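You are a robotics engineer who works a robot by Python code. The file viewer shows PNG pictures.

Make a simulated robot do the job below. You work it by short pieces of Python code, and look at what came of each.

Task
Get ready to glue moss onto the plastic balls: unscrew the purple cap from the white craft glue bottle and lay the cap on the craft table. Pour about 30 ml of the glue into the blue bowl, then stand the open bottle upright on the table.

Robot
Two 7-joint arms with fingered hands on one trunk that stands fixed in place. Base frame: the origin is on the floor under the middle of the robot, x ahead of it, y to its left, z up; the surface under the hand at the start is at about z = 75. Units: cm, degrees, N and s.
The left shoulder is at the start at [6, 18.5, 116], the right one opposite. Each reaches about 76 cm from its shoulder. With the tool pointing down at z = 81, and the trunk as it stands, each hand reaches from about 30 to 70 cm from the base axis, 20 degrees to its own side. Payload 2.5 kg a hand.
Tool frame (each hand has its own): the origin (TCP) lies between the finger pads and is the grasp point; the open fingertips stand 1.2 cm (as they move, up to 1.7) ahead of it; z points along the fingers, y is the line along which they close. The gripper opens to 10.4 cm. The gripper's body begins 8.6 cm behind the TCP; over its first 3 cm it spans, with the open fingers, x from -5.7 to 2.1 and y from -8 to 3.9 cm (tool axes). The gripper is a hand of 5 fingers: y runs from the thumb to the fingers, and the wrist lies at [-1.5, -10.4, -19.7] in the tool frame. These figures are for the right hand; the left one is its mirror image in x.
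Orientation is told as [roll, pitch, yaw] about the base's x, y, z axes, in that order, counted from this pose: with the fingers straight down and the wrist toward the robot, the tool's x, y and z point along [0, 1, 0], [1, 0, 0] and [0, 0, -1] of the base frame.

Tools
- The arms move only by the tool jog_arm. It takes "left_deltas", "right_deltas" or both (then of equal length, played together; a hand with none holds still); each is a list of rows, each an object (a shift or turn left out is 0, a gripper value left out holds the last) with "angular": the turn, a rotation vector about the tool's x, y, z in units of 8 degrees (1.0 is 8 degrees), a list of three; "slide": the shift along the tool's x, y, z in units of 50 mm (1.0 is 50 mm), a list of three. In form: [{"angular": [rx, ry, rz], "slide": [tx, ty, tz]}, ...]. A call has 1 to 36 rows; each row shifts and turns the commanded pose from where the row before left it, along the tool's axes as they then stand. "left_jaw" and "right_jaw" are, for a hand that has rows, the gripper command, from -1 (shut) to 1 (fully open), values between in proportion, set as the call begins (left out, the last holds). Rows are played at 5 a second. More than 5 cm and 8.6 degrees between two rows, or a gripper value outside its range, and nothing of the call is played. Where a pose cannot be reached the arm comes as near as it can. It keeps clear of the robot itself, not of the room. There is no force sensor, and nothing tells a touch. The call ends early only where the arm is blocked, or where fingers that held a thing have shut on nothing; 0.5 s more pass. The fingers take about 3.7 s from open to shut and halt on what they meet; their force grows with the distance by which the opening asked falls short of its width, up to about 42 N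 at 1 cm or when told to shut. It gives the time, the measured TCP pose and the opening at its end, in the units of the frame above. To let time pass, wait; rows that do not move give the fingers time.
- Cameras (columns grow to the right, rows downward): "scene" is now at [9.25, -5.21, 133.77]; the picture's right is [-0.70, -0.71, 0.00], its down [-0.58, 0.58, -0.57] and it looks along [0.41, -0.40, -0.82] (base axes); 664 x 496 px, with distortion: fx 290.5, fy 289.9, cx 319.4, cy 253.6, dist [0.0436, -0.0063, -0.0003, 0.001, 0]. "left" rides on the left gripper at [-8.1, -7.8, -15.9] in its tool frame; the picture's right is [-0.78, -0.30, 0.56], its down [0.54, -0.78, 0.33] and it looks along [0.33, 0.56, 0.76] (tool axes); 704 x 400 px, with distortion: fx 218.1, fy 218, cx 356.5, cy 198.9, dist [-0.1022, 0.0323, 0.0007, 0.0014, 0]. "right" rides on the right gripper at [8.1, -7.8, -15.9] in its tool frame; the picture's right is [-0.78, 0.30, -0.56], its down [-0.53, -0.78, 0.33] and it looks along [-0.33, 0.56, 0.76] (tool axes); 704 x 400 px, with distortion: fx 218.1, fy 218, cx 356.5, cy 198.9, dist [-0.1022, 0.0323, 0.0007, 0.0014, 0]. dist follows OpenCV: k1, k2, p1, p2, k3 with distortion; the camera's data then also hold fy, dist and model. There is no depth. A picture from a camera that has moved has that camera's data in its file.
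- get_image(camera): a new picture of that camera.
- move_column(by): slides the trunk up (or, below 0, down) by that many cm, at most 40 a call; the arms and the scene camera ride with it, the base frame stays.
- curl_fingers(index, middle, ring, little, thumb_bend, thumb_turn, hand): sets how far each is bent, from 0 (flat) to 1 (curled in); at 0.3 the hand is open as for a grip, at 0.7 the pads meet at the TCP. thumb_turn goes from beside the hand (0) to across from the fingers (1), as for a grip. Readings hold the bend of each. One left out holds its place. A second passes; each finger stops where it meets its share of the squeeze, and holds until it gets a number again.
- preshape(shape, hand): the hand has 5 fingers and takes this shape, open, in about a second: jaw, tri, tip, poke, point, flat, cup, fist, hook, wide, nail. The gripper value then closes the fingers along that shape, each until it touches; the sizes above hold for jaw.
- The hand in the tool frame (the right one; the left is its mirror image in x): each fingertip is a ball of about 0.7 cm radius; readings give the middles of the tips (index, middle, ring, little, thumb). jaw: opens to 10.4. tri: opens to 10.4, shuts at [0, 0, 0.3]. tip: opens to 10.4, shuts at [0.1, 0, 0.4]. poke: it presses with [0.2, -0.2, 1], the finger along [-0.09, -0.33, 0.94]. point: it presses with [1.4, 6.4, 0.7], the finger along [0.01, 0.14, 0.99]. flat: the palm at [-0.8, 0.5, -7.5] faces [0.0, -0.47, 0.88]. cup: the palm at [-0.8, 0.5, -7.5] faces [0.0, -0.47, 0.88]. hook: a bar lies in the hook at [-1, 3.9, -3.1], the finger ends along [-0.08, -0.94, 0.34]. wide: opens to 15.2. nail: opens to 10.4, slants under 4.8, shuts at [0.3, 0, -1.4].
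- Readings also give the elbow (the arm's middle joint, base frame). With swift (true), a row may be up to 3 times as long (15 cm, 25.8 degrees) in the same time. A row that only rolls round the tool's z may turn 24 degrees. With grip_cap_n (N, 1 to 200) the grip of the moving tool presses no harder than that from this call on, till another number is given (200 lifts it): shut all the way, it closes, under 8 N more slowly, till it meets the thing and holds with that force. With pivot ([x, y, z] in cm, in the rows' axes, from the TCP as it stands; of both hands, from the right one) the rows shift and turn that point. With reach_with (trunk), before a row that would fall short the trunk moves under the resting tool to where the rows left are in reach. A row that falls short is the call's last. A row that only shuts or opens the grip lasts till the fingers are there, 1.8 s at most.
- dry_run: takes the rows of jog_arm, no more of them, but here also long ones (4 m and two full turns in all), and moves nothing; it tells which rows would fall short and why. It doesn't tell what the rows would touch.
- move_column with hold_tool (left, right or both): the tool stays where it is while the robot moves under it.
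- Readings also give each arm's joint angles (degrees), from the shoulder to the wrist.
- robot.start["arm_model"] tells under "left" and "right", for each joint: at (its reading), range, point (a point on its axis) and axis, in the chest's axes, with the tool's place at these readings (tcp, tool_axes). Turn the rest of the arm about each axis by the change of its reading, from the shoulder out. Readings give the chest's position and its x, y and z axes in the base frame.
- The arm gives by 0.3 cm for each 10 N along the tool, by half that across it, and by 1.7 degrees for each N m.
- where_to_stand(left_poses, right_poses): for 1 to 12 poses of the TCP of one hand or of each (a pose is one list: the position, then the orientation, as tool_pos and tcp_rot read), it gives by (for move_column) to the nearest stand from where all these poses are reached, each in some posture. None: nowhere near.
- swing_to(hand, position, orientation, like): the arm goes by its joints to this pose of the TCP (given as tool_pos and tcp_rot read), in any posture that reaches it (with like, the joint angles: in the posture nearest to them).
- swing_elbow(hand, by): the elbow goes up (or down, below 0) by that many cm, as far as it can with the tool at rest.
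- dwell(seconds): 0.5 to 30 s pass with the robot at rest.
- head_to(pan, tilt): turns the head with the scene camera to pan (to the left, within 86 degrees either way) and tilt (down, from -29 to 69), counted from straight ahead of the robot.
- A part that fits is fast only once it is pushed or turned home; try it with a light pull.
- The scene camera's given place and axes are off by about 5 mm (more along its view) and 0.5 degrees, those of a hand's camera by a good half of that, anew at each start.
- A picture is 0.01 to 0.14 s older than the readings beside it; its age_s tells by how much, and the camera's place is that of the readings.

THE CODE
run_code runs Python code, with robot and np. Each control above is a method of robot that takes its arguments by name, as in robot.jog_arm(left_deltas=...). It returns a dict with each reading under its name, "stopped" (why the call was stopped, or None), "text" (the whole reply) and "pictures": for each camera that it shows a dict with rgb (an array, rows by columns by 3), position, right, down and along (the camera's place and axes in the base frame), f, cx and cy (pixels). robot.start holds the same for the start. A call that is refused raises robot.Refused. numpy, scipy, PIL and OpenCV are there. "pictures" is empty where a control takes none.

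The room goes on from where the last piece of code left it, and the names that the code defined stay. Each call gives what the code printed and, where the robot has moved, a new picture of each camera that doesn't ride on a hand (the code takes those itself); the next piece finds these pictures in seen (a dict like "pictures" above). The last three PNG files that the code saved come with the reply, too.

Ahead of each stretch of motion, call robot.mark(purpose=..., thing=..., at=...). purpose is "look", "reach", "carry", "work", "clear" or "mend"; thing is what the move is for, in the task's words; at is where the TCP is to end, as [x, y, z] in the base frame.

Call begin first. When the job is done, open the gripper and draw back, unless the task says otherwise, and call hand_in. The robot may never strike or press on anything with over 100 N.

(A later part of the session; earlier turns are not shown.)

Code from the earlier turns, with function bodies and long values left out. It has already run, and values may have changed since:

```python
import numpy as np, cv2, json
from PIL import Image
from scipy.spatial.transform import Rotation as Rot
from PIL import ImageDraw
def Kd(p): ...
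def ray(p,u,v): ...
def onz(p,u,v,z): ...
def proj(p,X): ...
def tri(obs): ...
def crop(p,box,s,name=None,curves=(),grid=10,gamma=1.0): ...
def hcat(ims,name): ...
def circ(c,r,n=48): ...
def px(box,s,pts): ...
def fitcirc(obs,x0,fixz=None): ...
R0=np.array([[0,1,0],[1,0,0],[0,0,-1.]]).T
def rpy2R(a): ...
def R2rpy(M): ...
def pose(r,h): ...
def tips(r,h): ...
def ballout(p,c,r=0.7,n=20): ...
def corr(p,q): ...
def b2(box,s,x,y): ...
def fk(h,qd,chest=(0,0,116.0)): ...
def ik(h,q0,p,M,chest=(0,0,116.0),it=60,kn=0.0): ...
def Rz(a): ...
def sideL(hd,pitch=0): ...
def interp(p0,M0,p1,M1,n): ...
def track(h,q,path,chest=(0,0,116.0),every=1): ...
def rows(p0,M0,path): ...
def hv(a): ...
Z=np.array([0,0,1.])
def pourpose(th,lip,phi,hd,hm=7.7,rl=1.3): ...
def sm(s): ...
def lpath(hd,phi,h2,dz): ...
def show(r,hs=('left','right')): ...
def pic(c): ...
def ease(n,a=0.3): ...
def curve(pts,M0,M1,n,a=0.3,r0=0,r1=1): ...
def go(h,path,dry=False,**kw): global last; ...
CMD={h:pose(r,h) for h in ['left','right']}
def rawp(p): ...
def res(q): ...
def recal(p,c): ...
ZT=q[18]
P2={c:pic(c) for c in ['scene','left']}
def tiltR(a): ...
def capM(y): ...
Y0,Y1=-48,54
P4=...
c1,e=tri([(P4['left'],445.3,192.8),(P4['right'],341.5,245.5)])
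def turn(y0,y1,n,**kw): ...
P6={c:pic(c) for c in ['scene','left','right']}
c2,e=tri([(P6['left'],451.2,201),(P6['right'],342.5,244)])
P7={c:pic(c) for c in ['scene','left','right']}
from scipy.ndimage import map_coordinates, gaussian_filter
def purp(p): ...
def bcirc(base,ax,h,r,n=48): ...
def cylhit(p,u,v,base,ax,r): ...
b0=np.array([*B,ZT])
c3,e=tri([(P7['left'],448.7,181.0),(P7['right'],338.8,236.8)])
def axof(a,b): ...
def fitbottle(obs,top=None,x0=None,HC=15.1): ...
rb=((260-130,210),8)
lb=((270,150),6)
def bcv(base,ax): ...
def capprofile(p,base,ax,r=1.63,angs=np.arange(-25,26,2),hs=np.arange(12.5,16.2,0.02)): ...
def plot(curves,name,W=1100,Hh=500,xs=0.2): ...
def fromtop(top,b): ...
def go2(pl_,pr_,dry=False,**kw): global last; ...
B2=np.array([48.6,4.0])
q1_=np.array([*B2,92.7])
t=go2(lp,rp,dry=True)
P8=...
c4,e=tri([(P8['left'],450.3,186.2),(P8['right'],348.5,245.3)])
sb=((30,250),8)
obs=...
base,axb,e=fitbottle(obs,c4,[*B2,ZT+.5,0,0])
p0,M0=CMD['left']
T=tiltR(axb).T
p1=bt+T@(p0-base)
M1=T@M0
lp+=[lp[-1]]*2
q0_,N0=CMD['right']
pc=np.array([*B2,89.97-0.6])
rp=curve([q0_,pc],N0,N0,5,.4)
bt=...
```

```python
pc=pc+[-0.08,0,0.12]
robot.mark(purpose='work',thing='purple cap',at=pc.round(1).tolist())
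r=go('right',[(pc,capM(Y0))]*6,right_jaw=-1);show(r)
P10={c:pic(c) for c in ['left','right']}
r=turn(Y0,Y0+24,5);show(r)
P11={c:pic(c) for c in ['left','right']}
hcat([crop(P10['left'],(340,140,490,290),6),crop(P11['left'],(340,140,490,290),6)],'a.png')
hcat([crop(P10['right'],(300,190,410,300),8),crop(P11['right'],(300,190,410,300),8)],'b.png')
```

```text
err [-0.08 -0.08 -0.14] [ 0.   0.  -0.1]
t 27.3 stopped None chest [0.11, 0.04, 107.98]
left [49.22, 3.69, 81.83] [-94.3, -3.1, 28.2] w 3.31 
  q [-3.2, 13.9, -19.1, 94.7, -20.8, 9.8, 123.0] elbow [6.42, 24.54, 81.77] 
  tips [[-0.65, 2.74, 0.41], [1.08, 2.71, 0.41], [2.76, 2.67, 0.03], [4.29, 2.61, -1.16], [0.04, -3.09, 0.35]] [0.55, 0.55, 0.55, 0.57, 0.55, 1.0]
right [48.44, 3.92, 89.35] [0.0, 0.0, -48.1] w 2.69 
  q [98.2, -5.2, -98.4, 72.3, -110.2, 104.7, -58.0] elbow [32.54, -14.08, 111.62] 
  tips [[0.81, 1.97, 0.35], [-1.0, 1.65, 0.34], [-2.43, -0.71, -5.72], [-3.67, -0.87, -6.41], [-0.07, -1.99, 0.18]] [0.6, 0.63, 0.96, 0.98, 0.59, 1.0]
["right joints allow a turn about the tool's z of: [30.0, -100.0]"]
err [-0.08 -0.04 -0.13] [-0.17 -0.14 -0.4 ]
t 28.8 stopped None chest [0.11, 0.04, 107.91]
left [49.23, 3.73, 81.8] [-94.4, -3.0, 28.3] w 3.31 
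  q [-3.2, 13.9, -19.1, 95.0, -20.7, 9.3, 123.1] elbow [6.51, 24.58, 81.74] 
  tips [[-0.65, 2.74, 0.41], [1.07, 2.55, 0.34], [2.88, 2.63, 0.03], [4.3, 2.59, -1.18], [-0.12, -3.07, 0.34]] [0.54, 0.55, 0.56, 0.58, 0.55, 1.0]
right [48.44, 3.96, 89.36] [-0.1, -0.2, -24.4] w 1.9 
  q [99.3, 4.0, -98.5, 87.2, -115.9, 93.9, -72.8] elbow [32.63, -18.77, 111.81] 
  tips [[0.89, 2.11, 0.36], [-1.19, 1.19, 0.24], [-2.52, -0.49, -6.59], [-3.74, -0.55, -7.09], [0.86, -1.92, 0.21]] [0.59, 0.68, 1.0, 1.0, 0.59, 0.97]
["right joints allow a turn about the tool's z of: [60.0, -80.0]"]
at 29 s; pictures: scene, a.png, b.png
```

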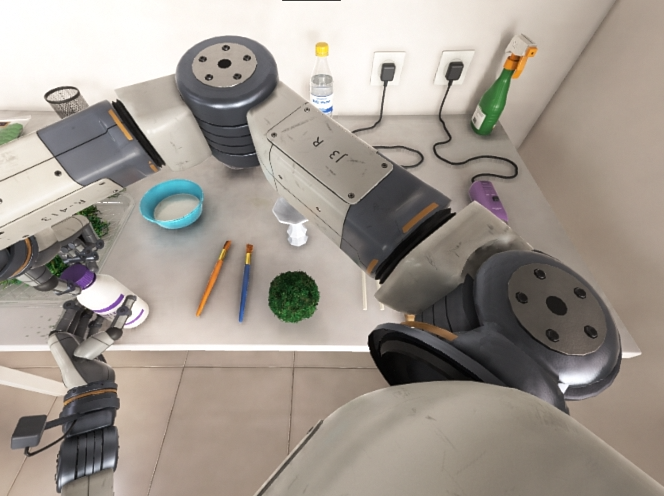

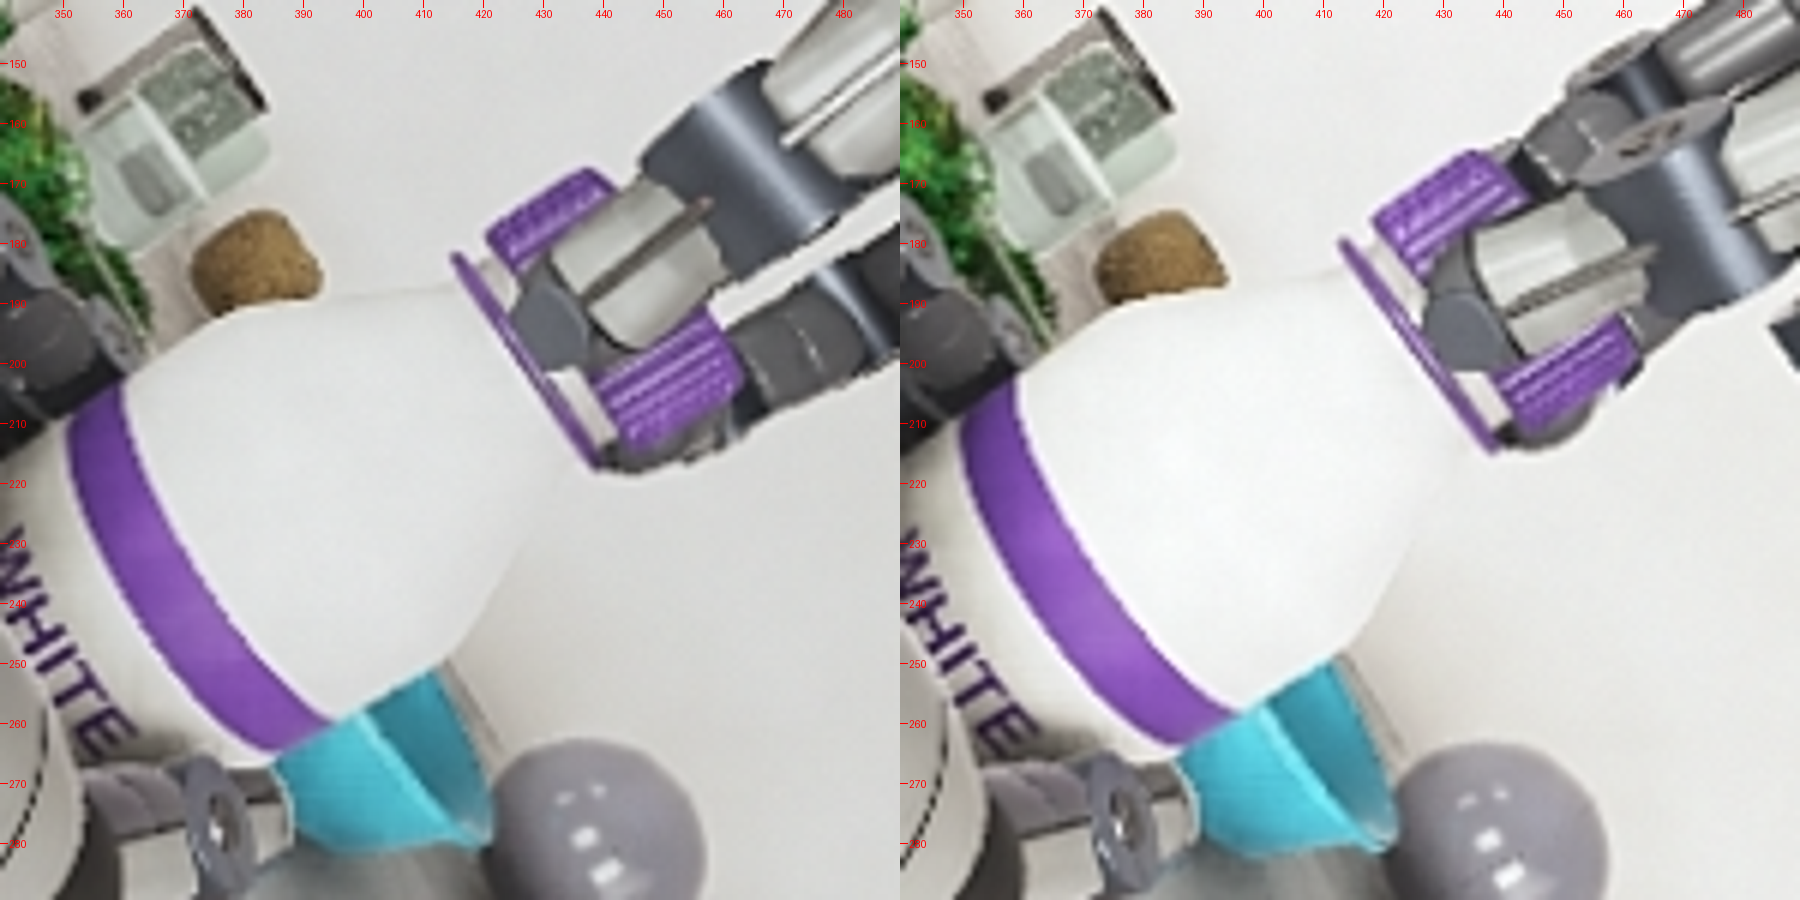

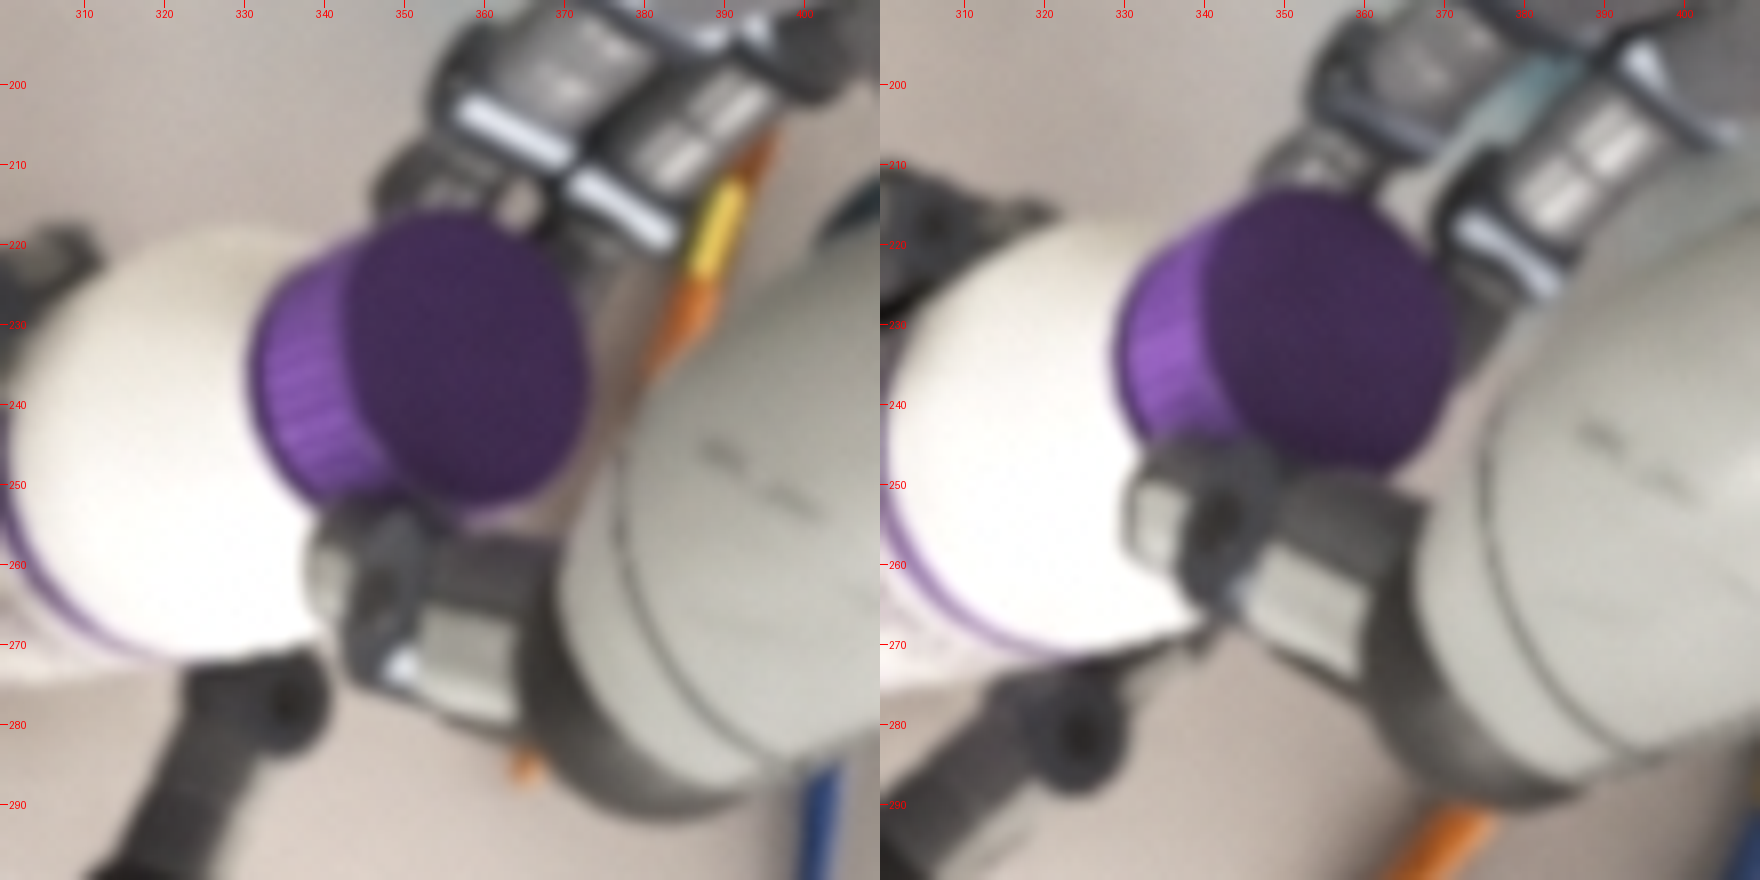

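```python
robot.mark(purpose='work',thing='purple cap',at=pc.round(1).tolist())
r=robot.curl_fingers(index=0.66,middle=0.55,thumb_bend=0.65,thumb_turn=1.0,hand='right');show(r)
P12={c:pic(c) for c in ['left','right']}
hcat([crop(P11['left'],(340,140,490,290),6),crop(P12['left'],(340,140,490,290),6)],'a.png')
hcat([crop(P11['right'],(300,190,410,300),8),crop(P12['right'],(300,190,410,300),8)],'b.png')
```

```text
t 30.1 stopped None chest [0.09, 0.04, 107.91]
left [49.09, 3.21, 81.96] [-94.2, -3.8, 27.9] w 3.25 
  q [-3.3, 13.6, -19.4, 95.2, -21.2, 9.6, 122.5] elbow [6.37, 24.34, 81.4] 
  tips [[-0.37, 2.59, 0.32], [1.07, 2.55, 0.34], [2.68, 2.68, -0.02], [4.32, 2.63, -1.24], [0.19, -3.14, 0.33]] [0.56, 0.56, 0.56, 0.57, 0.58, 1.0]
right [48.62, 4.24, 89.56] [0.4, -0.3, -23.9] w 1.85 
  q [99.4, 3.8, -98.3, 86.9, -116.0, 93.5, -72.9] elbow [32.72, -18.36, 112.22] 
  tips [[0.34, 1.68, 0.66], [-1.21, 2.84, 0.15], [-2.52, -0.49, -6.59], [-3.74, -0.55, -7.09], [0.32, -1.57, 0.56]] [0.59, 0.55, 1.0, 1.0, 0.67, 0.99]
at 30 s; pictures: scene, a.png, b.png
```

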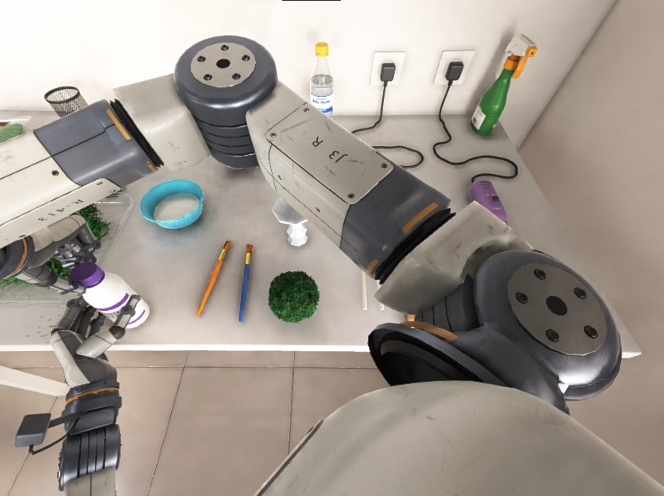

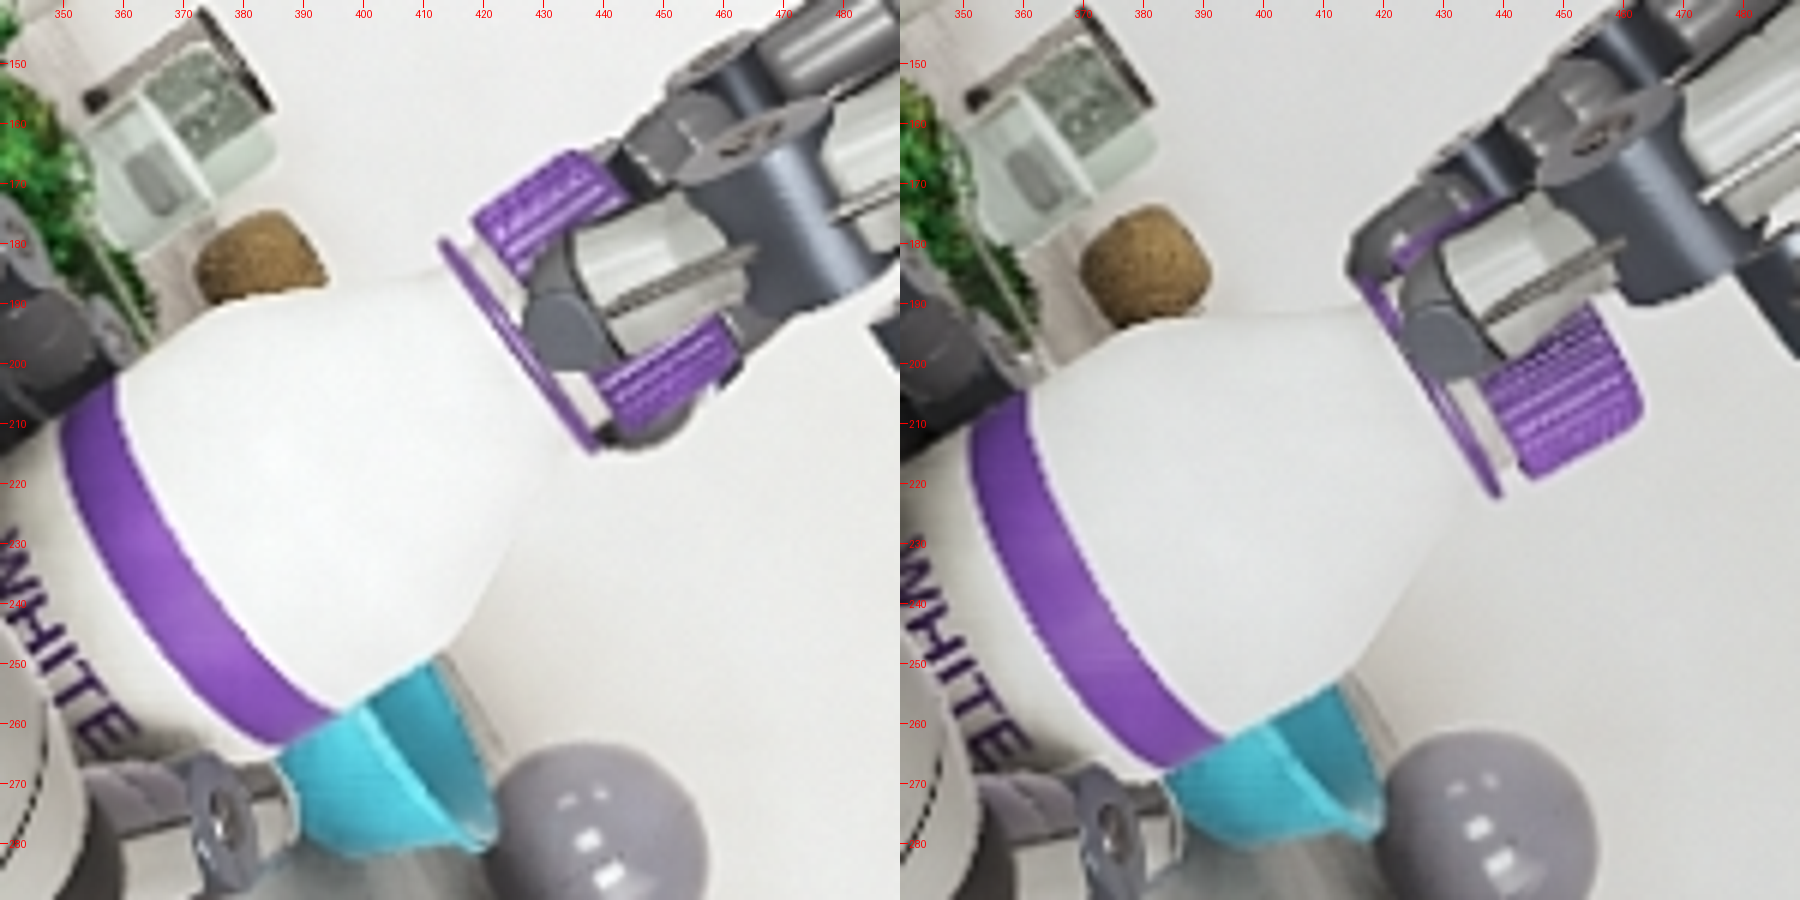

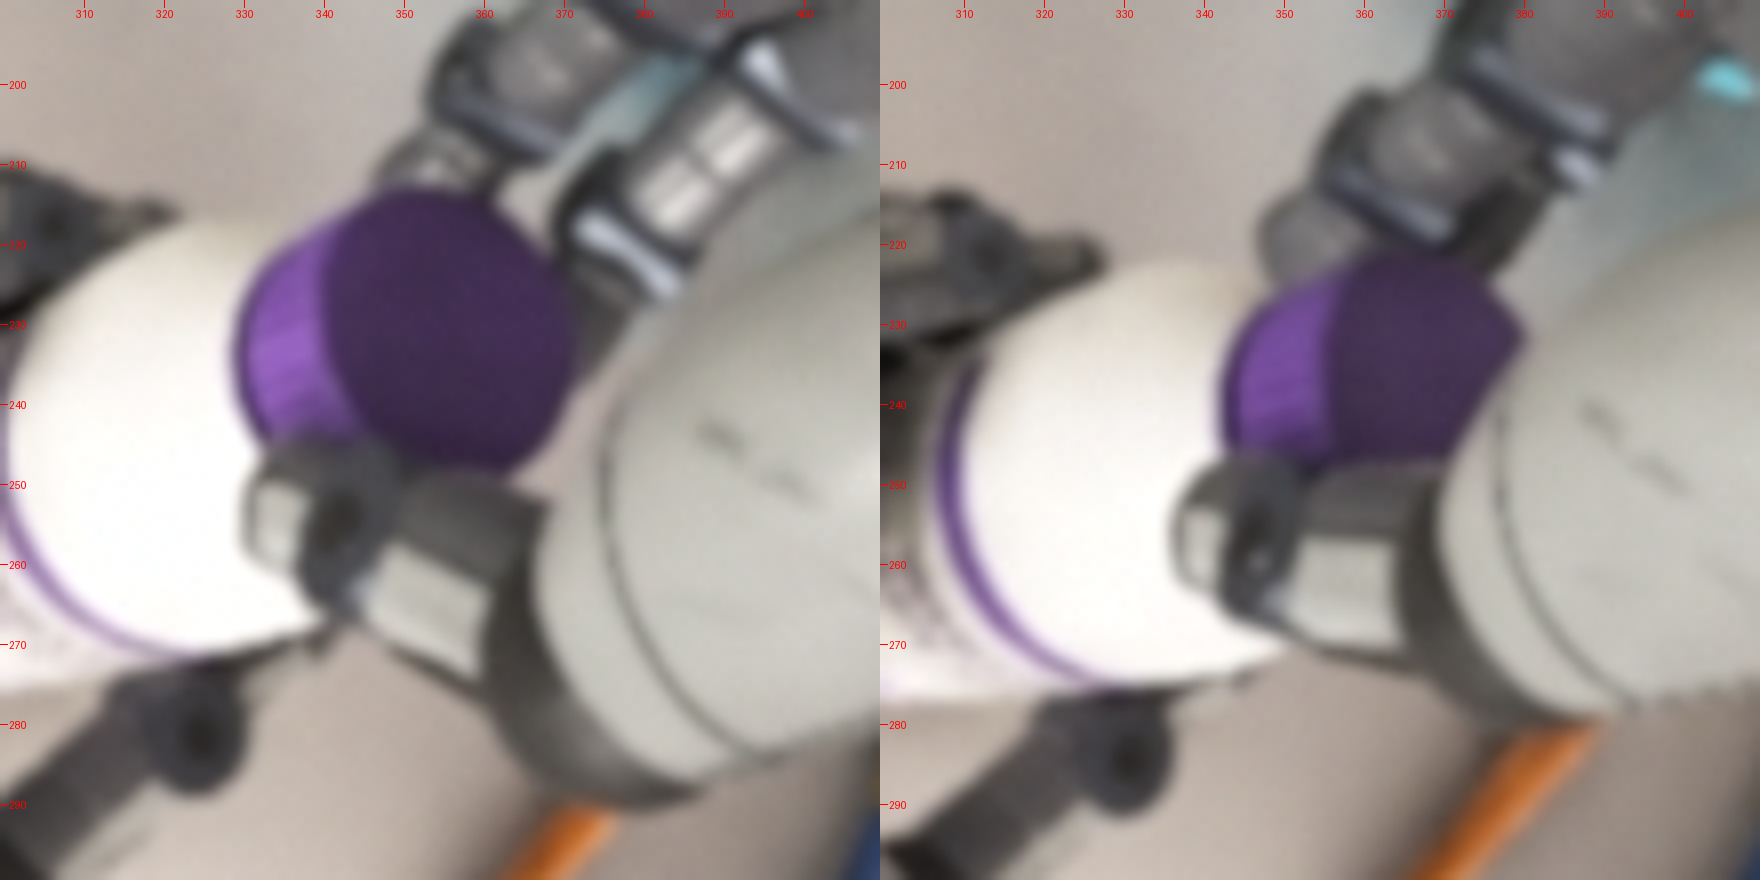

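```python
def sideR(psi,beta): return Rz(psi)@R0@Rot.from_euler('y',beta,degrees=True).as_matrix()
print(sideR(0,65))
cm=np.array([*B2,89.2])
p0,M0=CMD['right']
for beta in [55,65]:
  for a0,a1 in [(-24,45),(-40,50),(-50,60)]:
    Ms=sideR(a0,beta)
    path=[(p0+3*Z,M0)]+interp(p0+3*Z,M0,cm-4*Ms[:,2]+1.5*Z,Ms,8)+[(cm-.3*Ms[:,2],Ms)]+[(cm-.3*sideR(a,beta)[:,2],sideR(a,beta)) for a in np.linspace(a0,a1,9)[1:]]
    path+=interp(*path[-1],cm+.3*Z,capM(Y0),10)+[(cm+.3*Z,capM(a)) for a in [0,Y1]]
    print(beta,a0,a1,robot.dry_run(right_deltas=rows(p0,M0,path))['text'].split('\n')[0][:200])
    if a0==-40:track('right',r['right_joint angles'],path,chest=(0,0,108.),every=3)
```

```text
[[ 0.    1.    0.  ]
 [ 0.42  0.    0.91]
 [ 0.91  0.   -0.42]]
55 -24 45 right hand would fall short: row 10, 22, 23, 24, 25, 26, 27, 28, 29, 30 (row 10: joint 5 at its end (1 is at the shoulder); short by 2.9 cm and 0.0 degrees; another posture of the arm reaches the last
55 -40 50 right hand would fall short: row 12, 13, 14, 15, 16, 17, 22, 23, 24, 25, 26, 27, 28, 29, 30 (row 12: joint 5 at its end (1 is at the shoulder); short by 0.1 cm and 13.0 degrees; another posture of the
2 [ 101.   13.  -95.  101. -120.   92.  -59.] err 0.000 elbow [ 32. -23. 113.] wrist [ 35.   3. 111.]
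5 [  96.   24.  -96.  119. -137.   88.  -36.] err 0.000 elbow [ 31. -28. 110.] wrist [ 31.  -2. 108.]
8 [  88.   31. -100.  130. -161.   89.  -15.] err 0.000 elbow [ 30. -31. 107.] wrist [ 28.  -5. 103.]
11 [  66.   40.  -82.  119. -164.   55.  -47.] err 0.000 elbow [ 26. -34.  99.] wrist [33. -9. 99.]
14 [  83.   42.  -98.   96.  -70.   17. -143.] err 0.000 elbow [ 27. -35. 105.] wrist [ 43. -16.  99.]
17 [  51.   11.  -24.   65.  -95.   88. -172.] err 0.188 elbow [ 28. -25.  94.] wrist [ 52. -16.  99.]
20 [  55.   20.  -42.   87. -110.   76. -140.] err 0.000 elbow [ 28. -27.  95.] wrist [ 47. -12. 105.]
23 [  63.   15.  -54.   97. -136.   95. -101.] err 0.000 elbow [ 30. -24.  97.] wrist [ 41.  -3. 109.]
26 [  79.    1.  -72.   82. -138.  114.  -73.] err 0.000 elbow [ 33. -17. 103.] wrist [ 40.   7. 110.]
29 [  86.   25.  -83.   91. -101.   60. -166.] err 0.000 elbow [ 31. -28. 107.] wrist [ 44.  -5. 109.]
55 -50 60 right hand would fall short: row 12, 13, 14, 15, 16, 17, 18, 19, 22, 23, 24, 25, 26, 27, 28, 29, 30 (row 12: joint 3, 5 at its end (1 is at the shoulder); short by 0.2 cm and 8.0 degrees; another post
65 -24 45 right hand would fall short: row 9, 10, 11, 22, 23, 24, 25, 26, 27, 28, 29, 30 (row 9: joint 5 at its end (1 is at the shoulder); short by 0.5 cm and 8.0 degrees; another posture of the arm reaches th
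65 -40 50 right hand would fall short: row 11, 12, 13, 14, 15, 16, 17, 18, 19, 20, 21, 22, 23 (row 11: joint 3, 5 at its end (1 is at the shoulder); short by 0.2 cm and 10.0 degrees; another posture of the arm 
2 [ 100.   15.  -95.  104. -122.   91.  -57.] err 0.000 elbow [ 32. -24. 113.] wrist [ 35.   2. 111.]
5 [  93.   27.  -98.  123. -146.   86.  -31.] err 0.000 elbow [ 31. -29. 109.] wrist [ 30.  -3. 106.]
8 [ 121.    8. -142.  132. -164.   80.   38.] err 0.000 elbow [ 30. -21. 120.] wrist [26. -6. 99.]
11 [  20.   20.  -34.  119. -164.   52.  -91.] err 0.000 elbow [ 16. -27.  84.] wrist [ 33. -11.  96.]
14 [  43.   33.  -45.   92.  -89.   42. -147.] err 0.000 elbow [ 23. -32.  92.] wrist [ 44. -17.  96.]
17 [  49.    5.  -15.   62.  -97.   93. -172.] err 0.153 elbow [ 28. -23.  93.] wrist [ 52. -16.  99.]
20 [  52.   19.  -36.   84. -108.   77. -141.] err 0.000 elbow [ 27. -26.  93.] wrist [ 48. -13. 104.]
23 [  60.   15.  -49.   97. -136.   94. -101.] err 0.000 elbow [ 30. -24.  96.] wrist [ 41.  -5. 109.]
26 [  77.    1.  -70.   83. -140.  115.  -74.] err 0.000 elbow [ 32. -17. 103.] wrist [ 40.   7. 110.]
29 [  86.   25.  -82.   91. -102.   60. -166.] err 0.000 elbow [ 31. -28. 106.] wrist [ 44.  -5. 109.]
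65 -50 60 right hand would fall short: row 12, 13, 14, 15, 16, 17, 18, 19, 20, 21, 22, 23 (row 12: joint 3, 5 at its end (1 is at the shoulder); short by 0.2 cm and 16.0 degrees; another posture of the arm reac
at 30 s; pictures: scene
```

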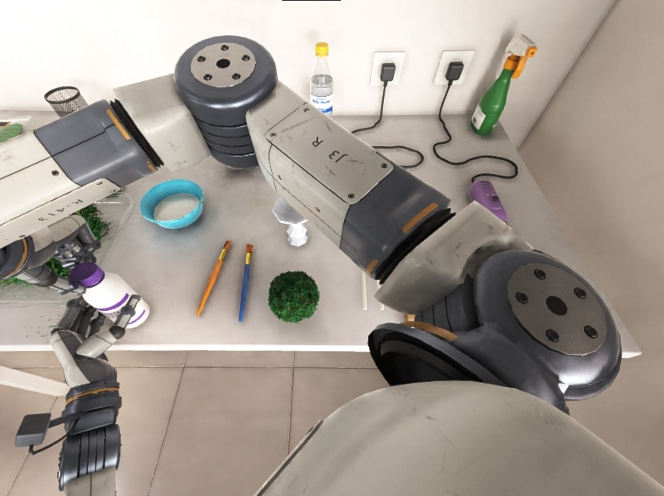

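```python
def sp(a,b,up=0): M=sideR(a,b);return (cm-.3*M[:,2]+up*Z,M)
for beta in [45,55,65]:
  for a0,a1 in [(-20,30),(-10,35),(0,40),(-10,50)]:
    path=[(p0+3*Z,M0)]+[sp(-24+(a0+24)*min(1,s*1.5),beta*s,3) for s in np.linspace(0,1,9)[1:]]+[sp(a,beta) for a in np.linspace(a0,a1,8)]
    n=len(path)
    path+=[sp(a1+(-10-a1)*s,beta*(1-s),0.5) for s in np.linspace(0,1,9)[1:]]+[sp(a,0) for a in [-30,Y0,0,Y1]]
    print(beta,a0,a1,n,robot.dry_run(right_deltas=rows(p0,M0,path))['text'].split('\n')[0][:170])
```

```text
45 -20 30 17 every row is in reach
45 -10 35 17 every row is in reach
45 0 40 17 every row is in reach
45 -10 50 17 right hand would fall short: row 21, 22, 23, 24, 25, 26 (row 21: joint 3, 5 at its end (1 is at the shoulder); short by 0.2 cm and 10.0 degrees; another posture of the ar
55 -20 30 17 every row is in reach
55 -10 35 17 every row is in reach
55 0 40 17 right hand would fall short: row 21, 22, 23 (row 21: joint 3, 5 at its end (1 is at the shoulder); short by 0.1 cm and 5.0 degrees; another posture of the arm reaches the
55 -10 50 17 right hand would fall short: row 21, 22, 23, 24, 25, 26 (row 21: joint 3, 5 at its end (1 is at the shoulder); short by 0.2 cm and 3.0 degrees; another posture of the arm
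65 -20 30 17 right hand would fall short: row 9, 10 (row 9: joint 5 at its end (1 is at the shoulder); short by 0.0 cm and 7.0 degrees; another posture of the arm reaches the last pos
65 -10 35 17 every row is in reach
65 0 40 17 every row is in reach
65 -10 50 17 right hand would fall short: row 22, 23, 24, 25, 26, 27, 28, 29 (row 22: joint 3, 5 at its end (1 is at the shoulder); short by 0.1 cm and 9.0 degrees; another posture of
at 30 s; pictures: scene
```

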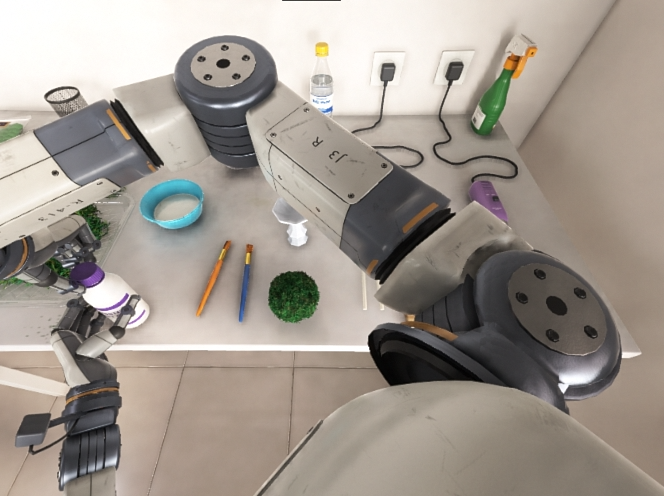

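```python
BETA=60;A0=-12;A1=36
p0,M0=CMD['right']
pe,Me=sp(A0,BETA,3.3)
path=[(p0,M0)]*2+[(p0+0.4*Z,M0)]
for i,s in enumerate(ease(11,.3)):
    u=min(1,(i+1)/4)
    path.append((p0+0.4*Z+(pe-p0-0.4*Z)*u,sideR(-24+(A0+24)*min(1,s*1.5),BETA*s)))
t=go('right',path+[sp(a,BETA) for a in np.linspace(A0,A1,8)],dry=True);print(t)
if t.startswith('every'):
    robot.mark(purpose='mend',thing='purple cap',at=sp(A0,BETA)[0].round(1).tolist())
    r=go('right',path,right_jaw=0.1);show(r)
    r=robot.preshape(shape='tip',hand='right');show(r)
    P13={c:pic(c) for c in ['scene','left','right']}
    crop(P13['left'],(300,100,560,310),5,'a.png',bcv(bt,Z))
    crop(P13['right'],(260,130,520,350),5,'b.png',bcv(bt,Z))
    crop(P13['scene'],(20,220,180,360),7,'c.png',bcv(bt,Z))
```

```text
max step 3.2999999999999967 8.106078539503736
every row is in reach
right fingertips at the last pose, as now bent (base frame): [[49.7, 5.3, 89.3], [51.3, 5.0, 88.1], [52.4, -2.2, 90.4], [53.0, -3.1, 89.6], [47.1, 3.3, 89.4]]
err [-0.1  -0.01 -0.1 ] [ 0.1  -0.02 -0.2 ]
t 34.4 stopped None chest [0.11, 0.04, 107.91]
left [49.16, 3.56, 81.72] [-94.3, -2.9, 28.2] w 3.18 
  q [-3.3, 13.9, -19.1, 95.0, -20.7, 9.4, 123.0] elbow [6.36, 24.1, 81.51] 
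  tips [[-0.53, 2.69, 0.4], [0.95, 2.58, 0.38], [2.68, 2.68, -0.02], [4.29, 2.53, -1.19], [-0.09, -3.05, 0.4]] [0.55, 0.56, 0.56, 0.58, 0.55, 1.0]
right [48.45, 3.74, 92.55] [60.1, 0.0, -12.2] w 5.73 
  q [72.4, 44.7, -85.3, 119.4, -159.8, 43.0, -45.8] elbow [25.9, -35.92, 101.98] 
  tips [[0.96, 3.47, 0.37], [-0.97, 3.63, 0.42], [-2.48, -0.77, -5.56], [-3.56, -0.78, -6.23], [0.01, -3.59, 0.26]] [0.48, 0.48, 0.95, 0.96, 0.48, 0.99]
["right joints allow a turn about the tool's z of: [360.0, -160.0]"]
t 35.3 stopped None chest [0.11, 0.04, 107.91]
left [49.16, 3.55, 81.72] [-94.3, -2.9, 28.2] w 3.18 
  q [-3.3, 13.9, -19.1, 95.0, -20.7, 9.5, 123.0] elbow [6.24, 24.46, 81.61] 
  tips [[-0.53, 2.69, 0.4], [0.95, 2.58, 0.38], [2.68, 2.68, -0.02], [4.29, 2.53, -1.19], [-0.09, -3.05, 0.4]] [0.55, 0.56, 0.56, 0.58, 0.55, 1.0]
right [48.46, 3.74, 92.52] [60.0, 0.1, -12.3] w 9.24 
  q [72.4, 44.6, -85.3, 119.4, -159.7, 43.2, -45.8] elbow [25.75, -36.1, 101.83] 
  tips [[0.04, 5.8, 0.25], [-0.95, -0.32, -4.58], [-2.48, -0.77, -5.56], [-3.56, -0.78, -6.23], [-0.03, -5.92, 0.15]] [0.32, 0.92, 0.95, 0.96, 0.33, 0.97]
at 35 s; pictures: scene, a.png, b.png, c.png
```

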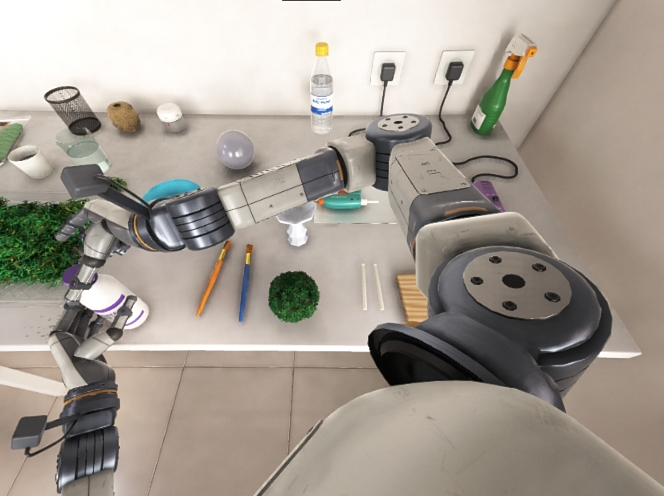

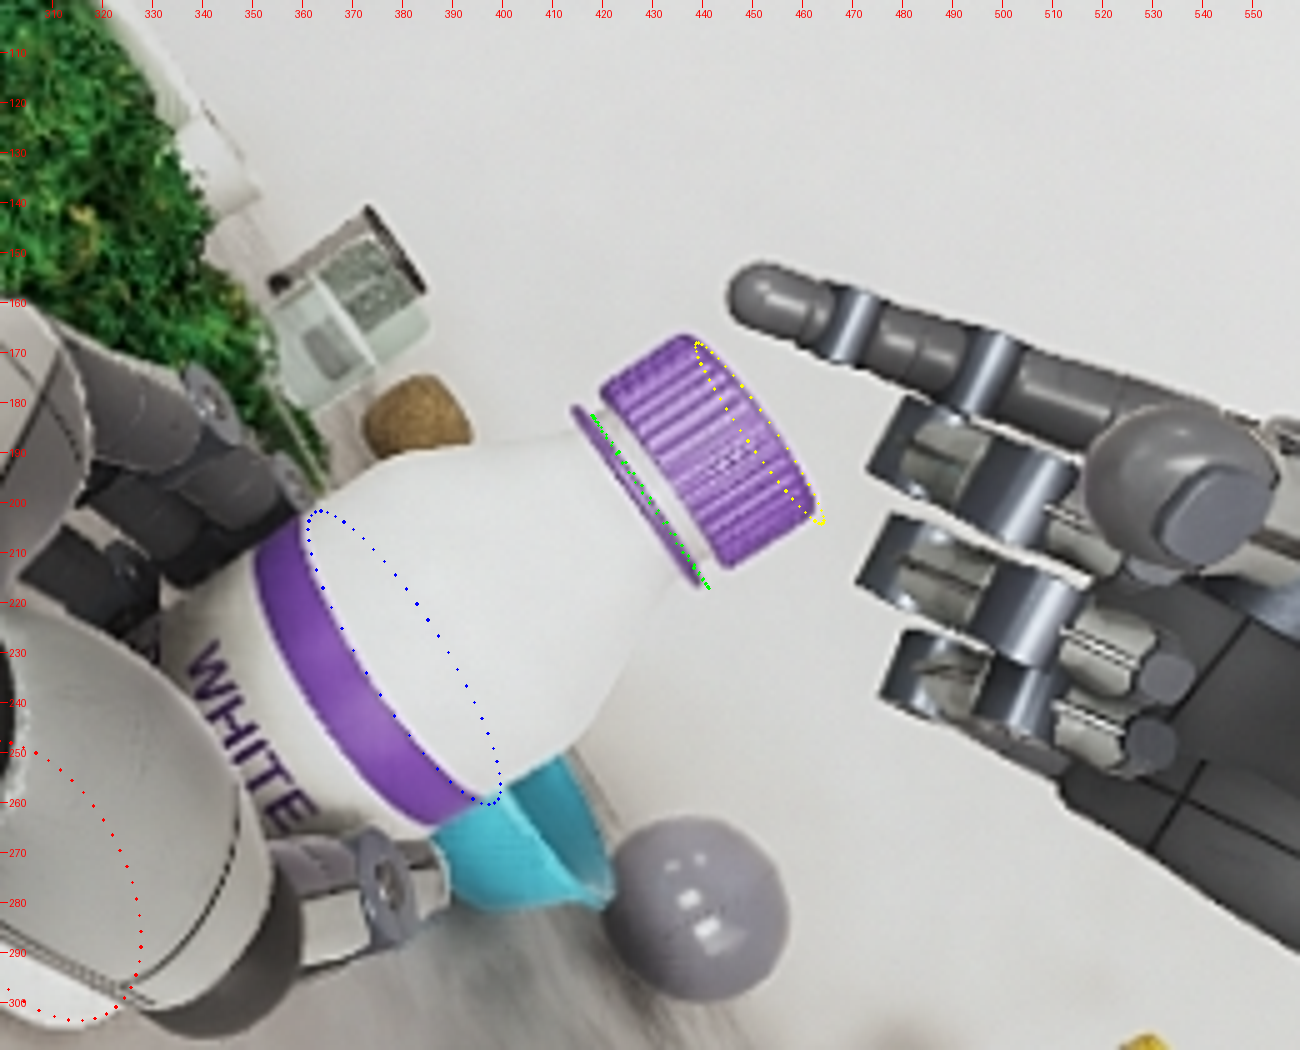

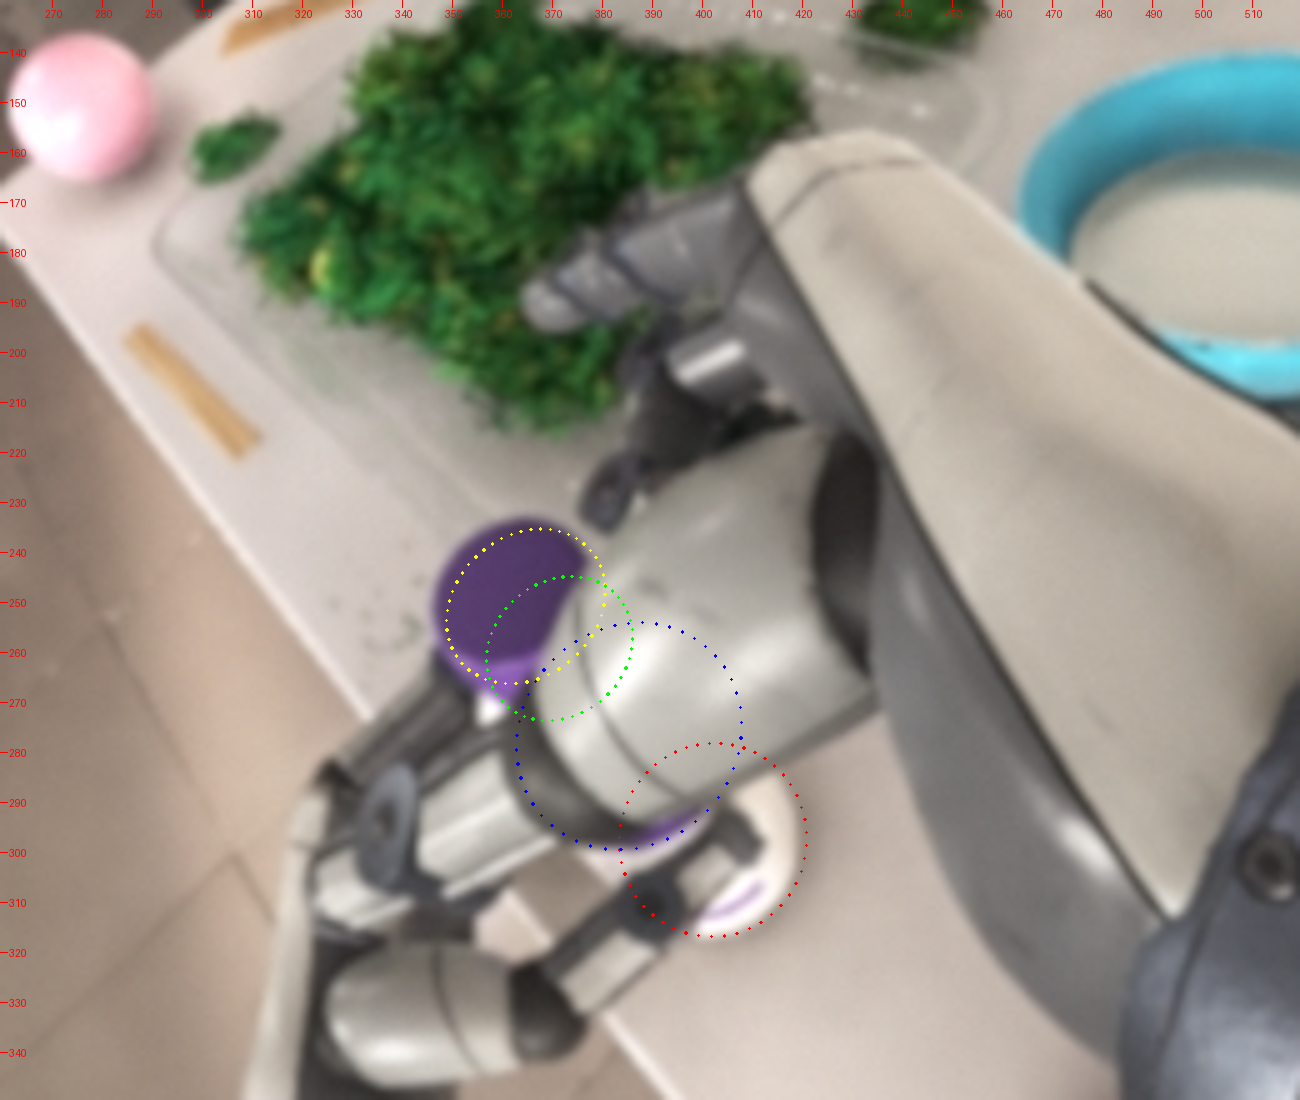

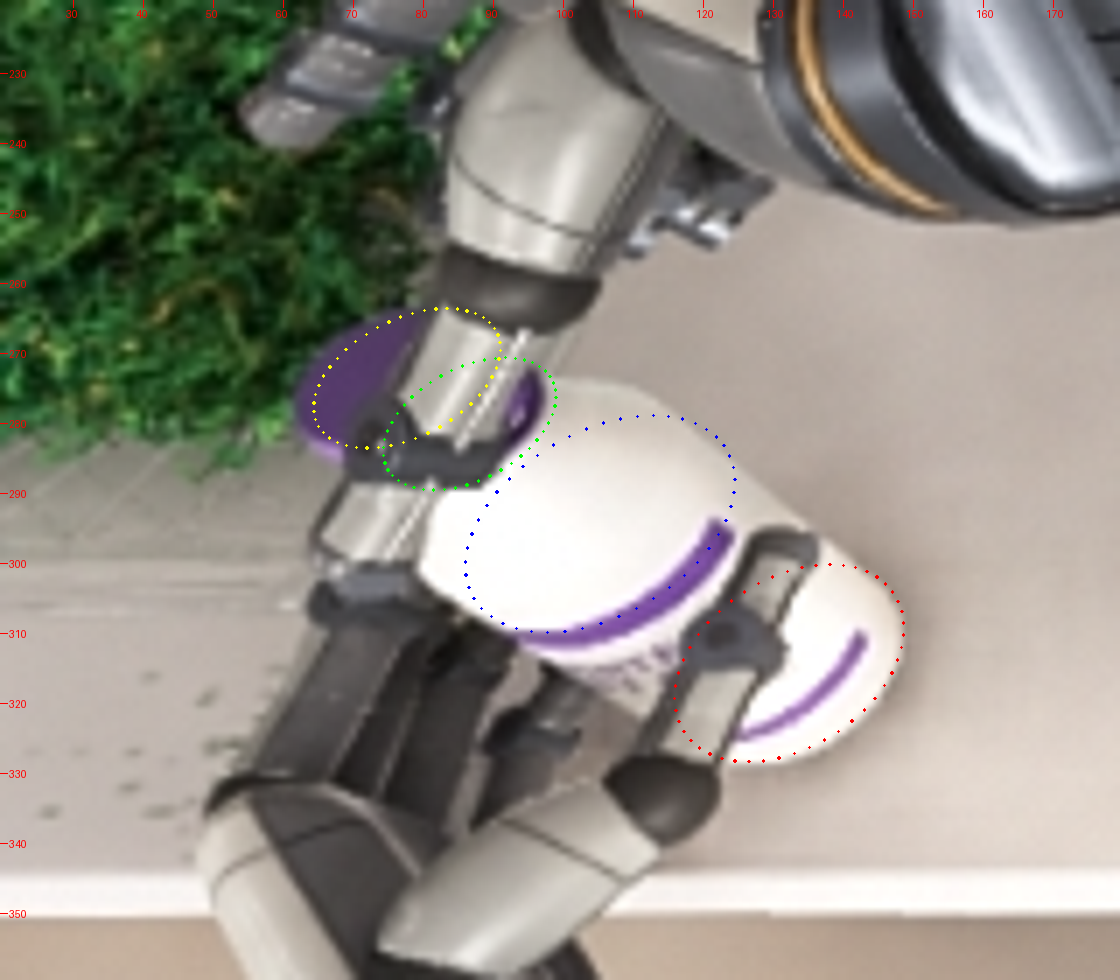

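```python
c5,e=tri([(P13['left'],450.2,184.3),(P13['right'],362.5,247.9)]);print(c5,e)
CMD['right']=(CMD['right'][0]+[-0.07,-0.03,-0.1],CMD['right'][1])
cm=np.array([c5[0],c5[1],89.2])
assert np.linalg.norm(c5[:2]-B2)<0.6
p0,M0=CMD['right']
robot.mark(purpose='reach',thing='purple cap',at=sp(A0,BETA)[0].round(1).tolist())
r=go('right',curve([p0,sp(A0,BETA)[0]],M0,sp(A0,BETA)[1],6,.4),right_jaw=-0.05);show(r,['right'])
P14={c:pic(c) for c in ['left','right']}
r=go('right',[CMD['right']]*10,right_jaw=-1);show(r)
P15={c:pic(c) for c in ['left','right']}
def cmp(Pa,Pb):
    hcat([crop(Pa['left'],(350,130,500,280),6),crop(Pb['left'],(350,130,500,280),6)],'a.png')
    hcat([crop(Pa['right'],(300,185,410,295),8),crop(Pb['right'],(300,185,410,295),8)],'b.png')
cmp(P14,P15)
```

```text
[48.77  4.12 89.99] [0.06463218939845586, 0.06463218939846141]
err [ 0.07 -0.11 -0.05] [ 0.02  0.1  -0.3 ]
t 37.0 stopped None chest [0.11, 0.04, 107.95]
right [48.79, 3.76, 89.3] [60.0, 0.1, -12.3] w 4.62 
  q [61.1, 43.0, -78.8, 116.5, -163.9, 41.6, -50.8] elbow [24.55, -35.63, 98.26] 
  tips [[-0.05, 3.11, 0.36], [-0.86, -0.35, -4.68], [-2.48, -0.77, -5.56], [-3.56, -0.78, -6.23], [0.0, -3.21, 0.28]] [0.51, 0.93, 0.95, 0.96, 0.52, 1.0]
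["right joints allow a turn about the tool's z of: [360.0, 0.0]"]
err [-0.05  0.   -0.05] [ 0.02  0.1  -0.3 ]
t 40.1 stopped None chest [0.1, 0.04, 107.95]
left [49.25, 3.54, 81.84] [-94.0, -2.7, 28.3] w 3.18 
  q [-3.2, 14.0, -19.3, 95.1, -20.7, 8.8, 123.1] elbow [6.5, 24.38, 81.26] 
  tips [[-0.51, 2.73, 0.37], [0.95, 2.58, 0.38], [2.74, 2.45, 0.0], [4.3, 2.44, -1.24], [-0.23, -3.15, 0.28]] [0.55, 0.56, 0.57, 0.59, 0.55, 0.99]
right [48.67, 3.87, 89.3] [60.0, 0.1, -12.3] w 2.89 
  q [61.1, 42.9, -78.9, 116.6, -164.0, 41.7, -50.6] elbow [24.67, -35.67, 97.97] 
  tips [[-0.13, 2.67, 0.29], [-0.82, -0.21, -5.86], [-2.54, -0.44, -6.67], [-3.59, -0.44, -7.12], [0.13, -1.56, 0.08]] [0.56, 1.0, 1.0, 1.0, 0.62, 1.0]
["right joints allow a turn about the tool's z of: [360.0, 0.0]"]
at 40 s; pictures: scene, a.png, b.png
```

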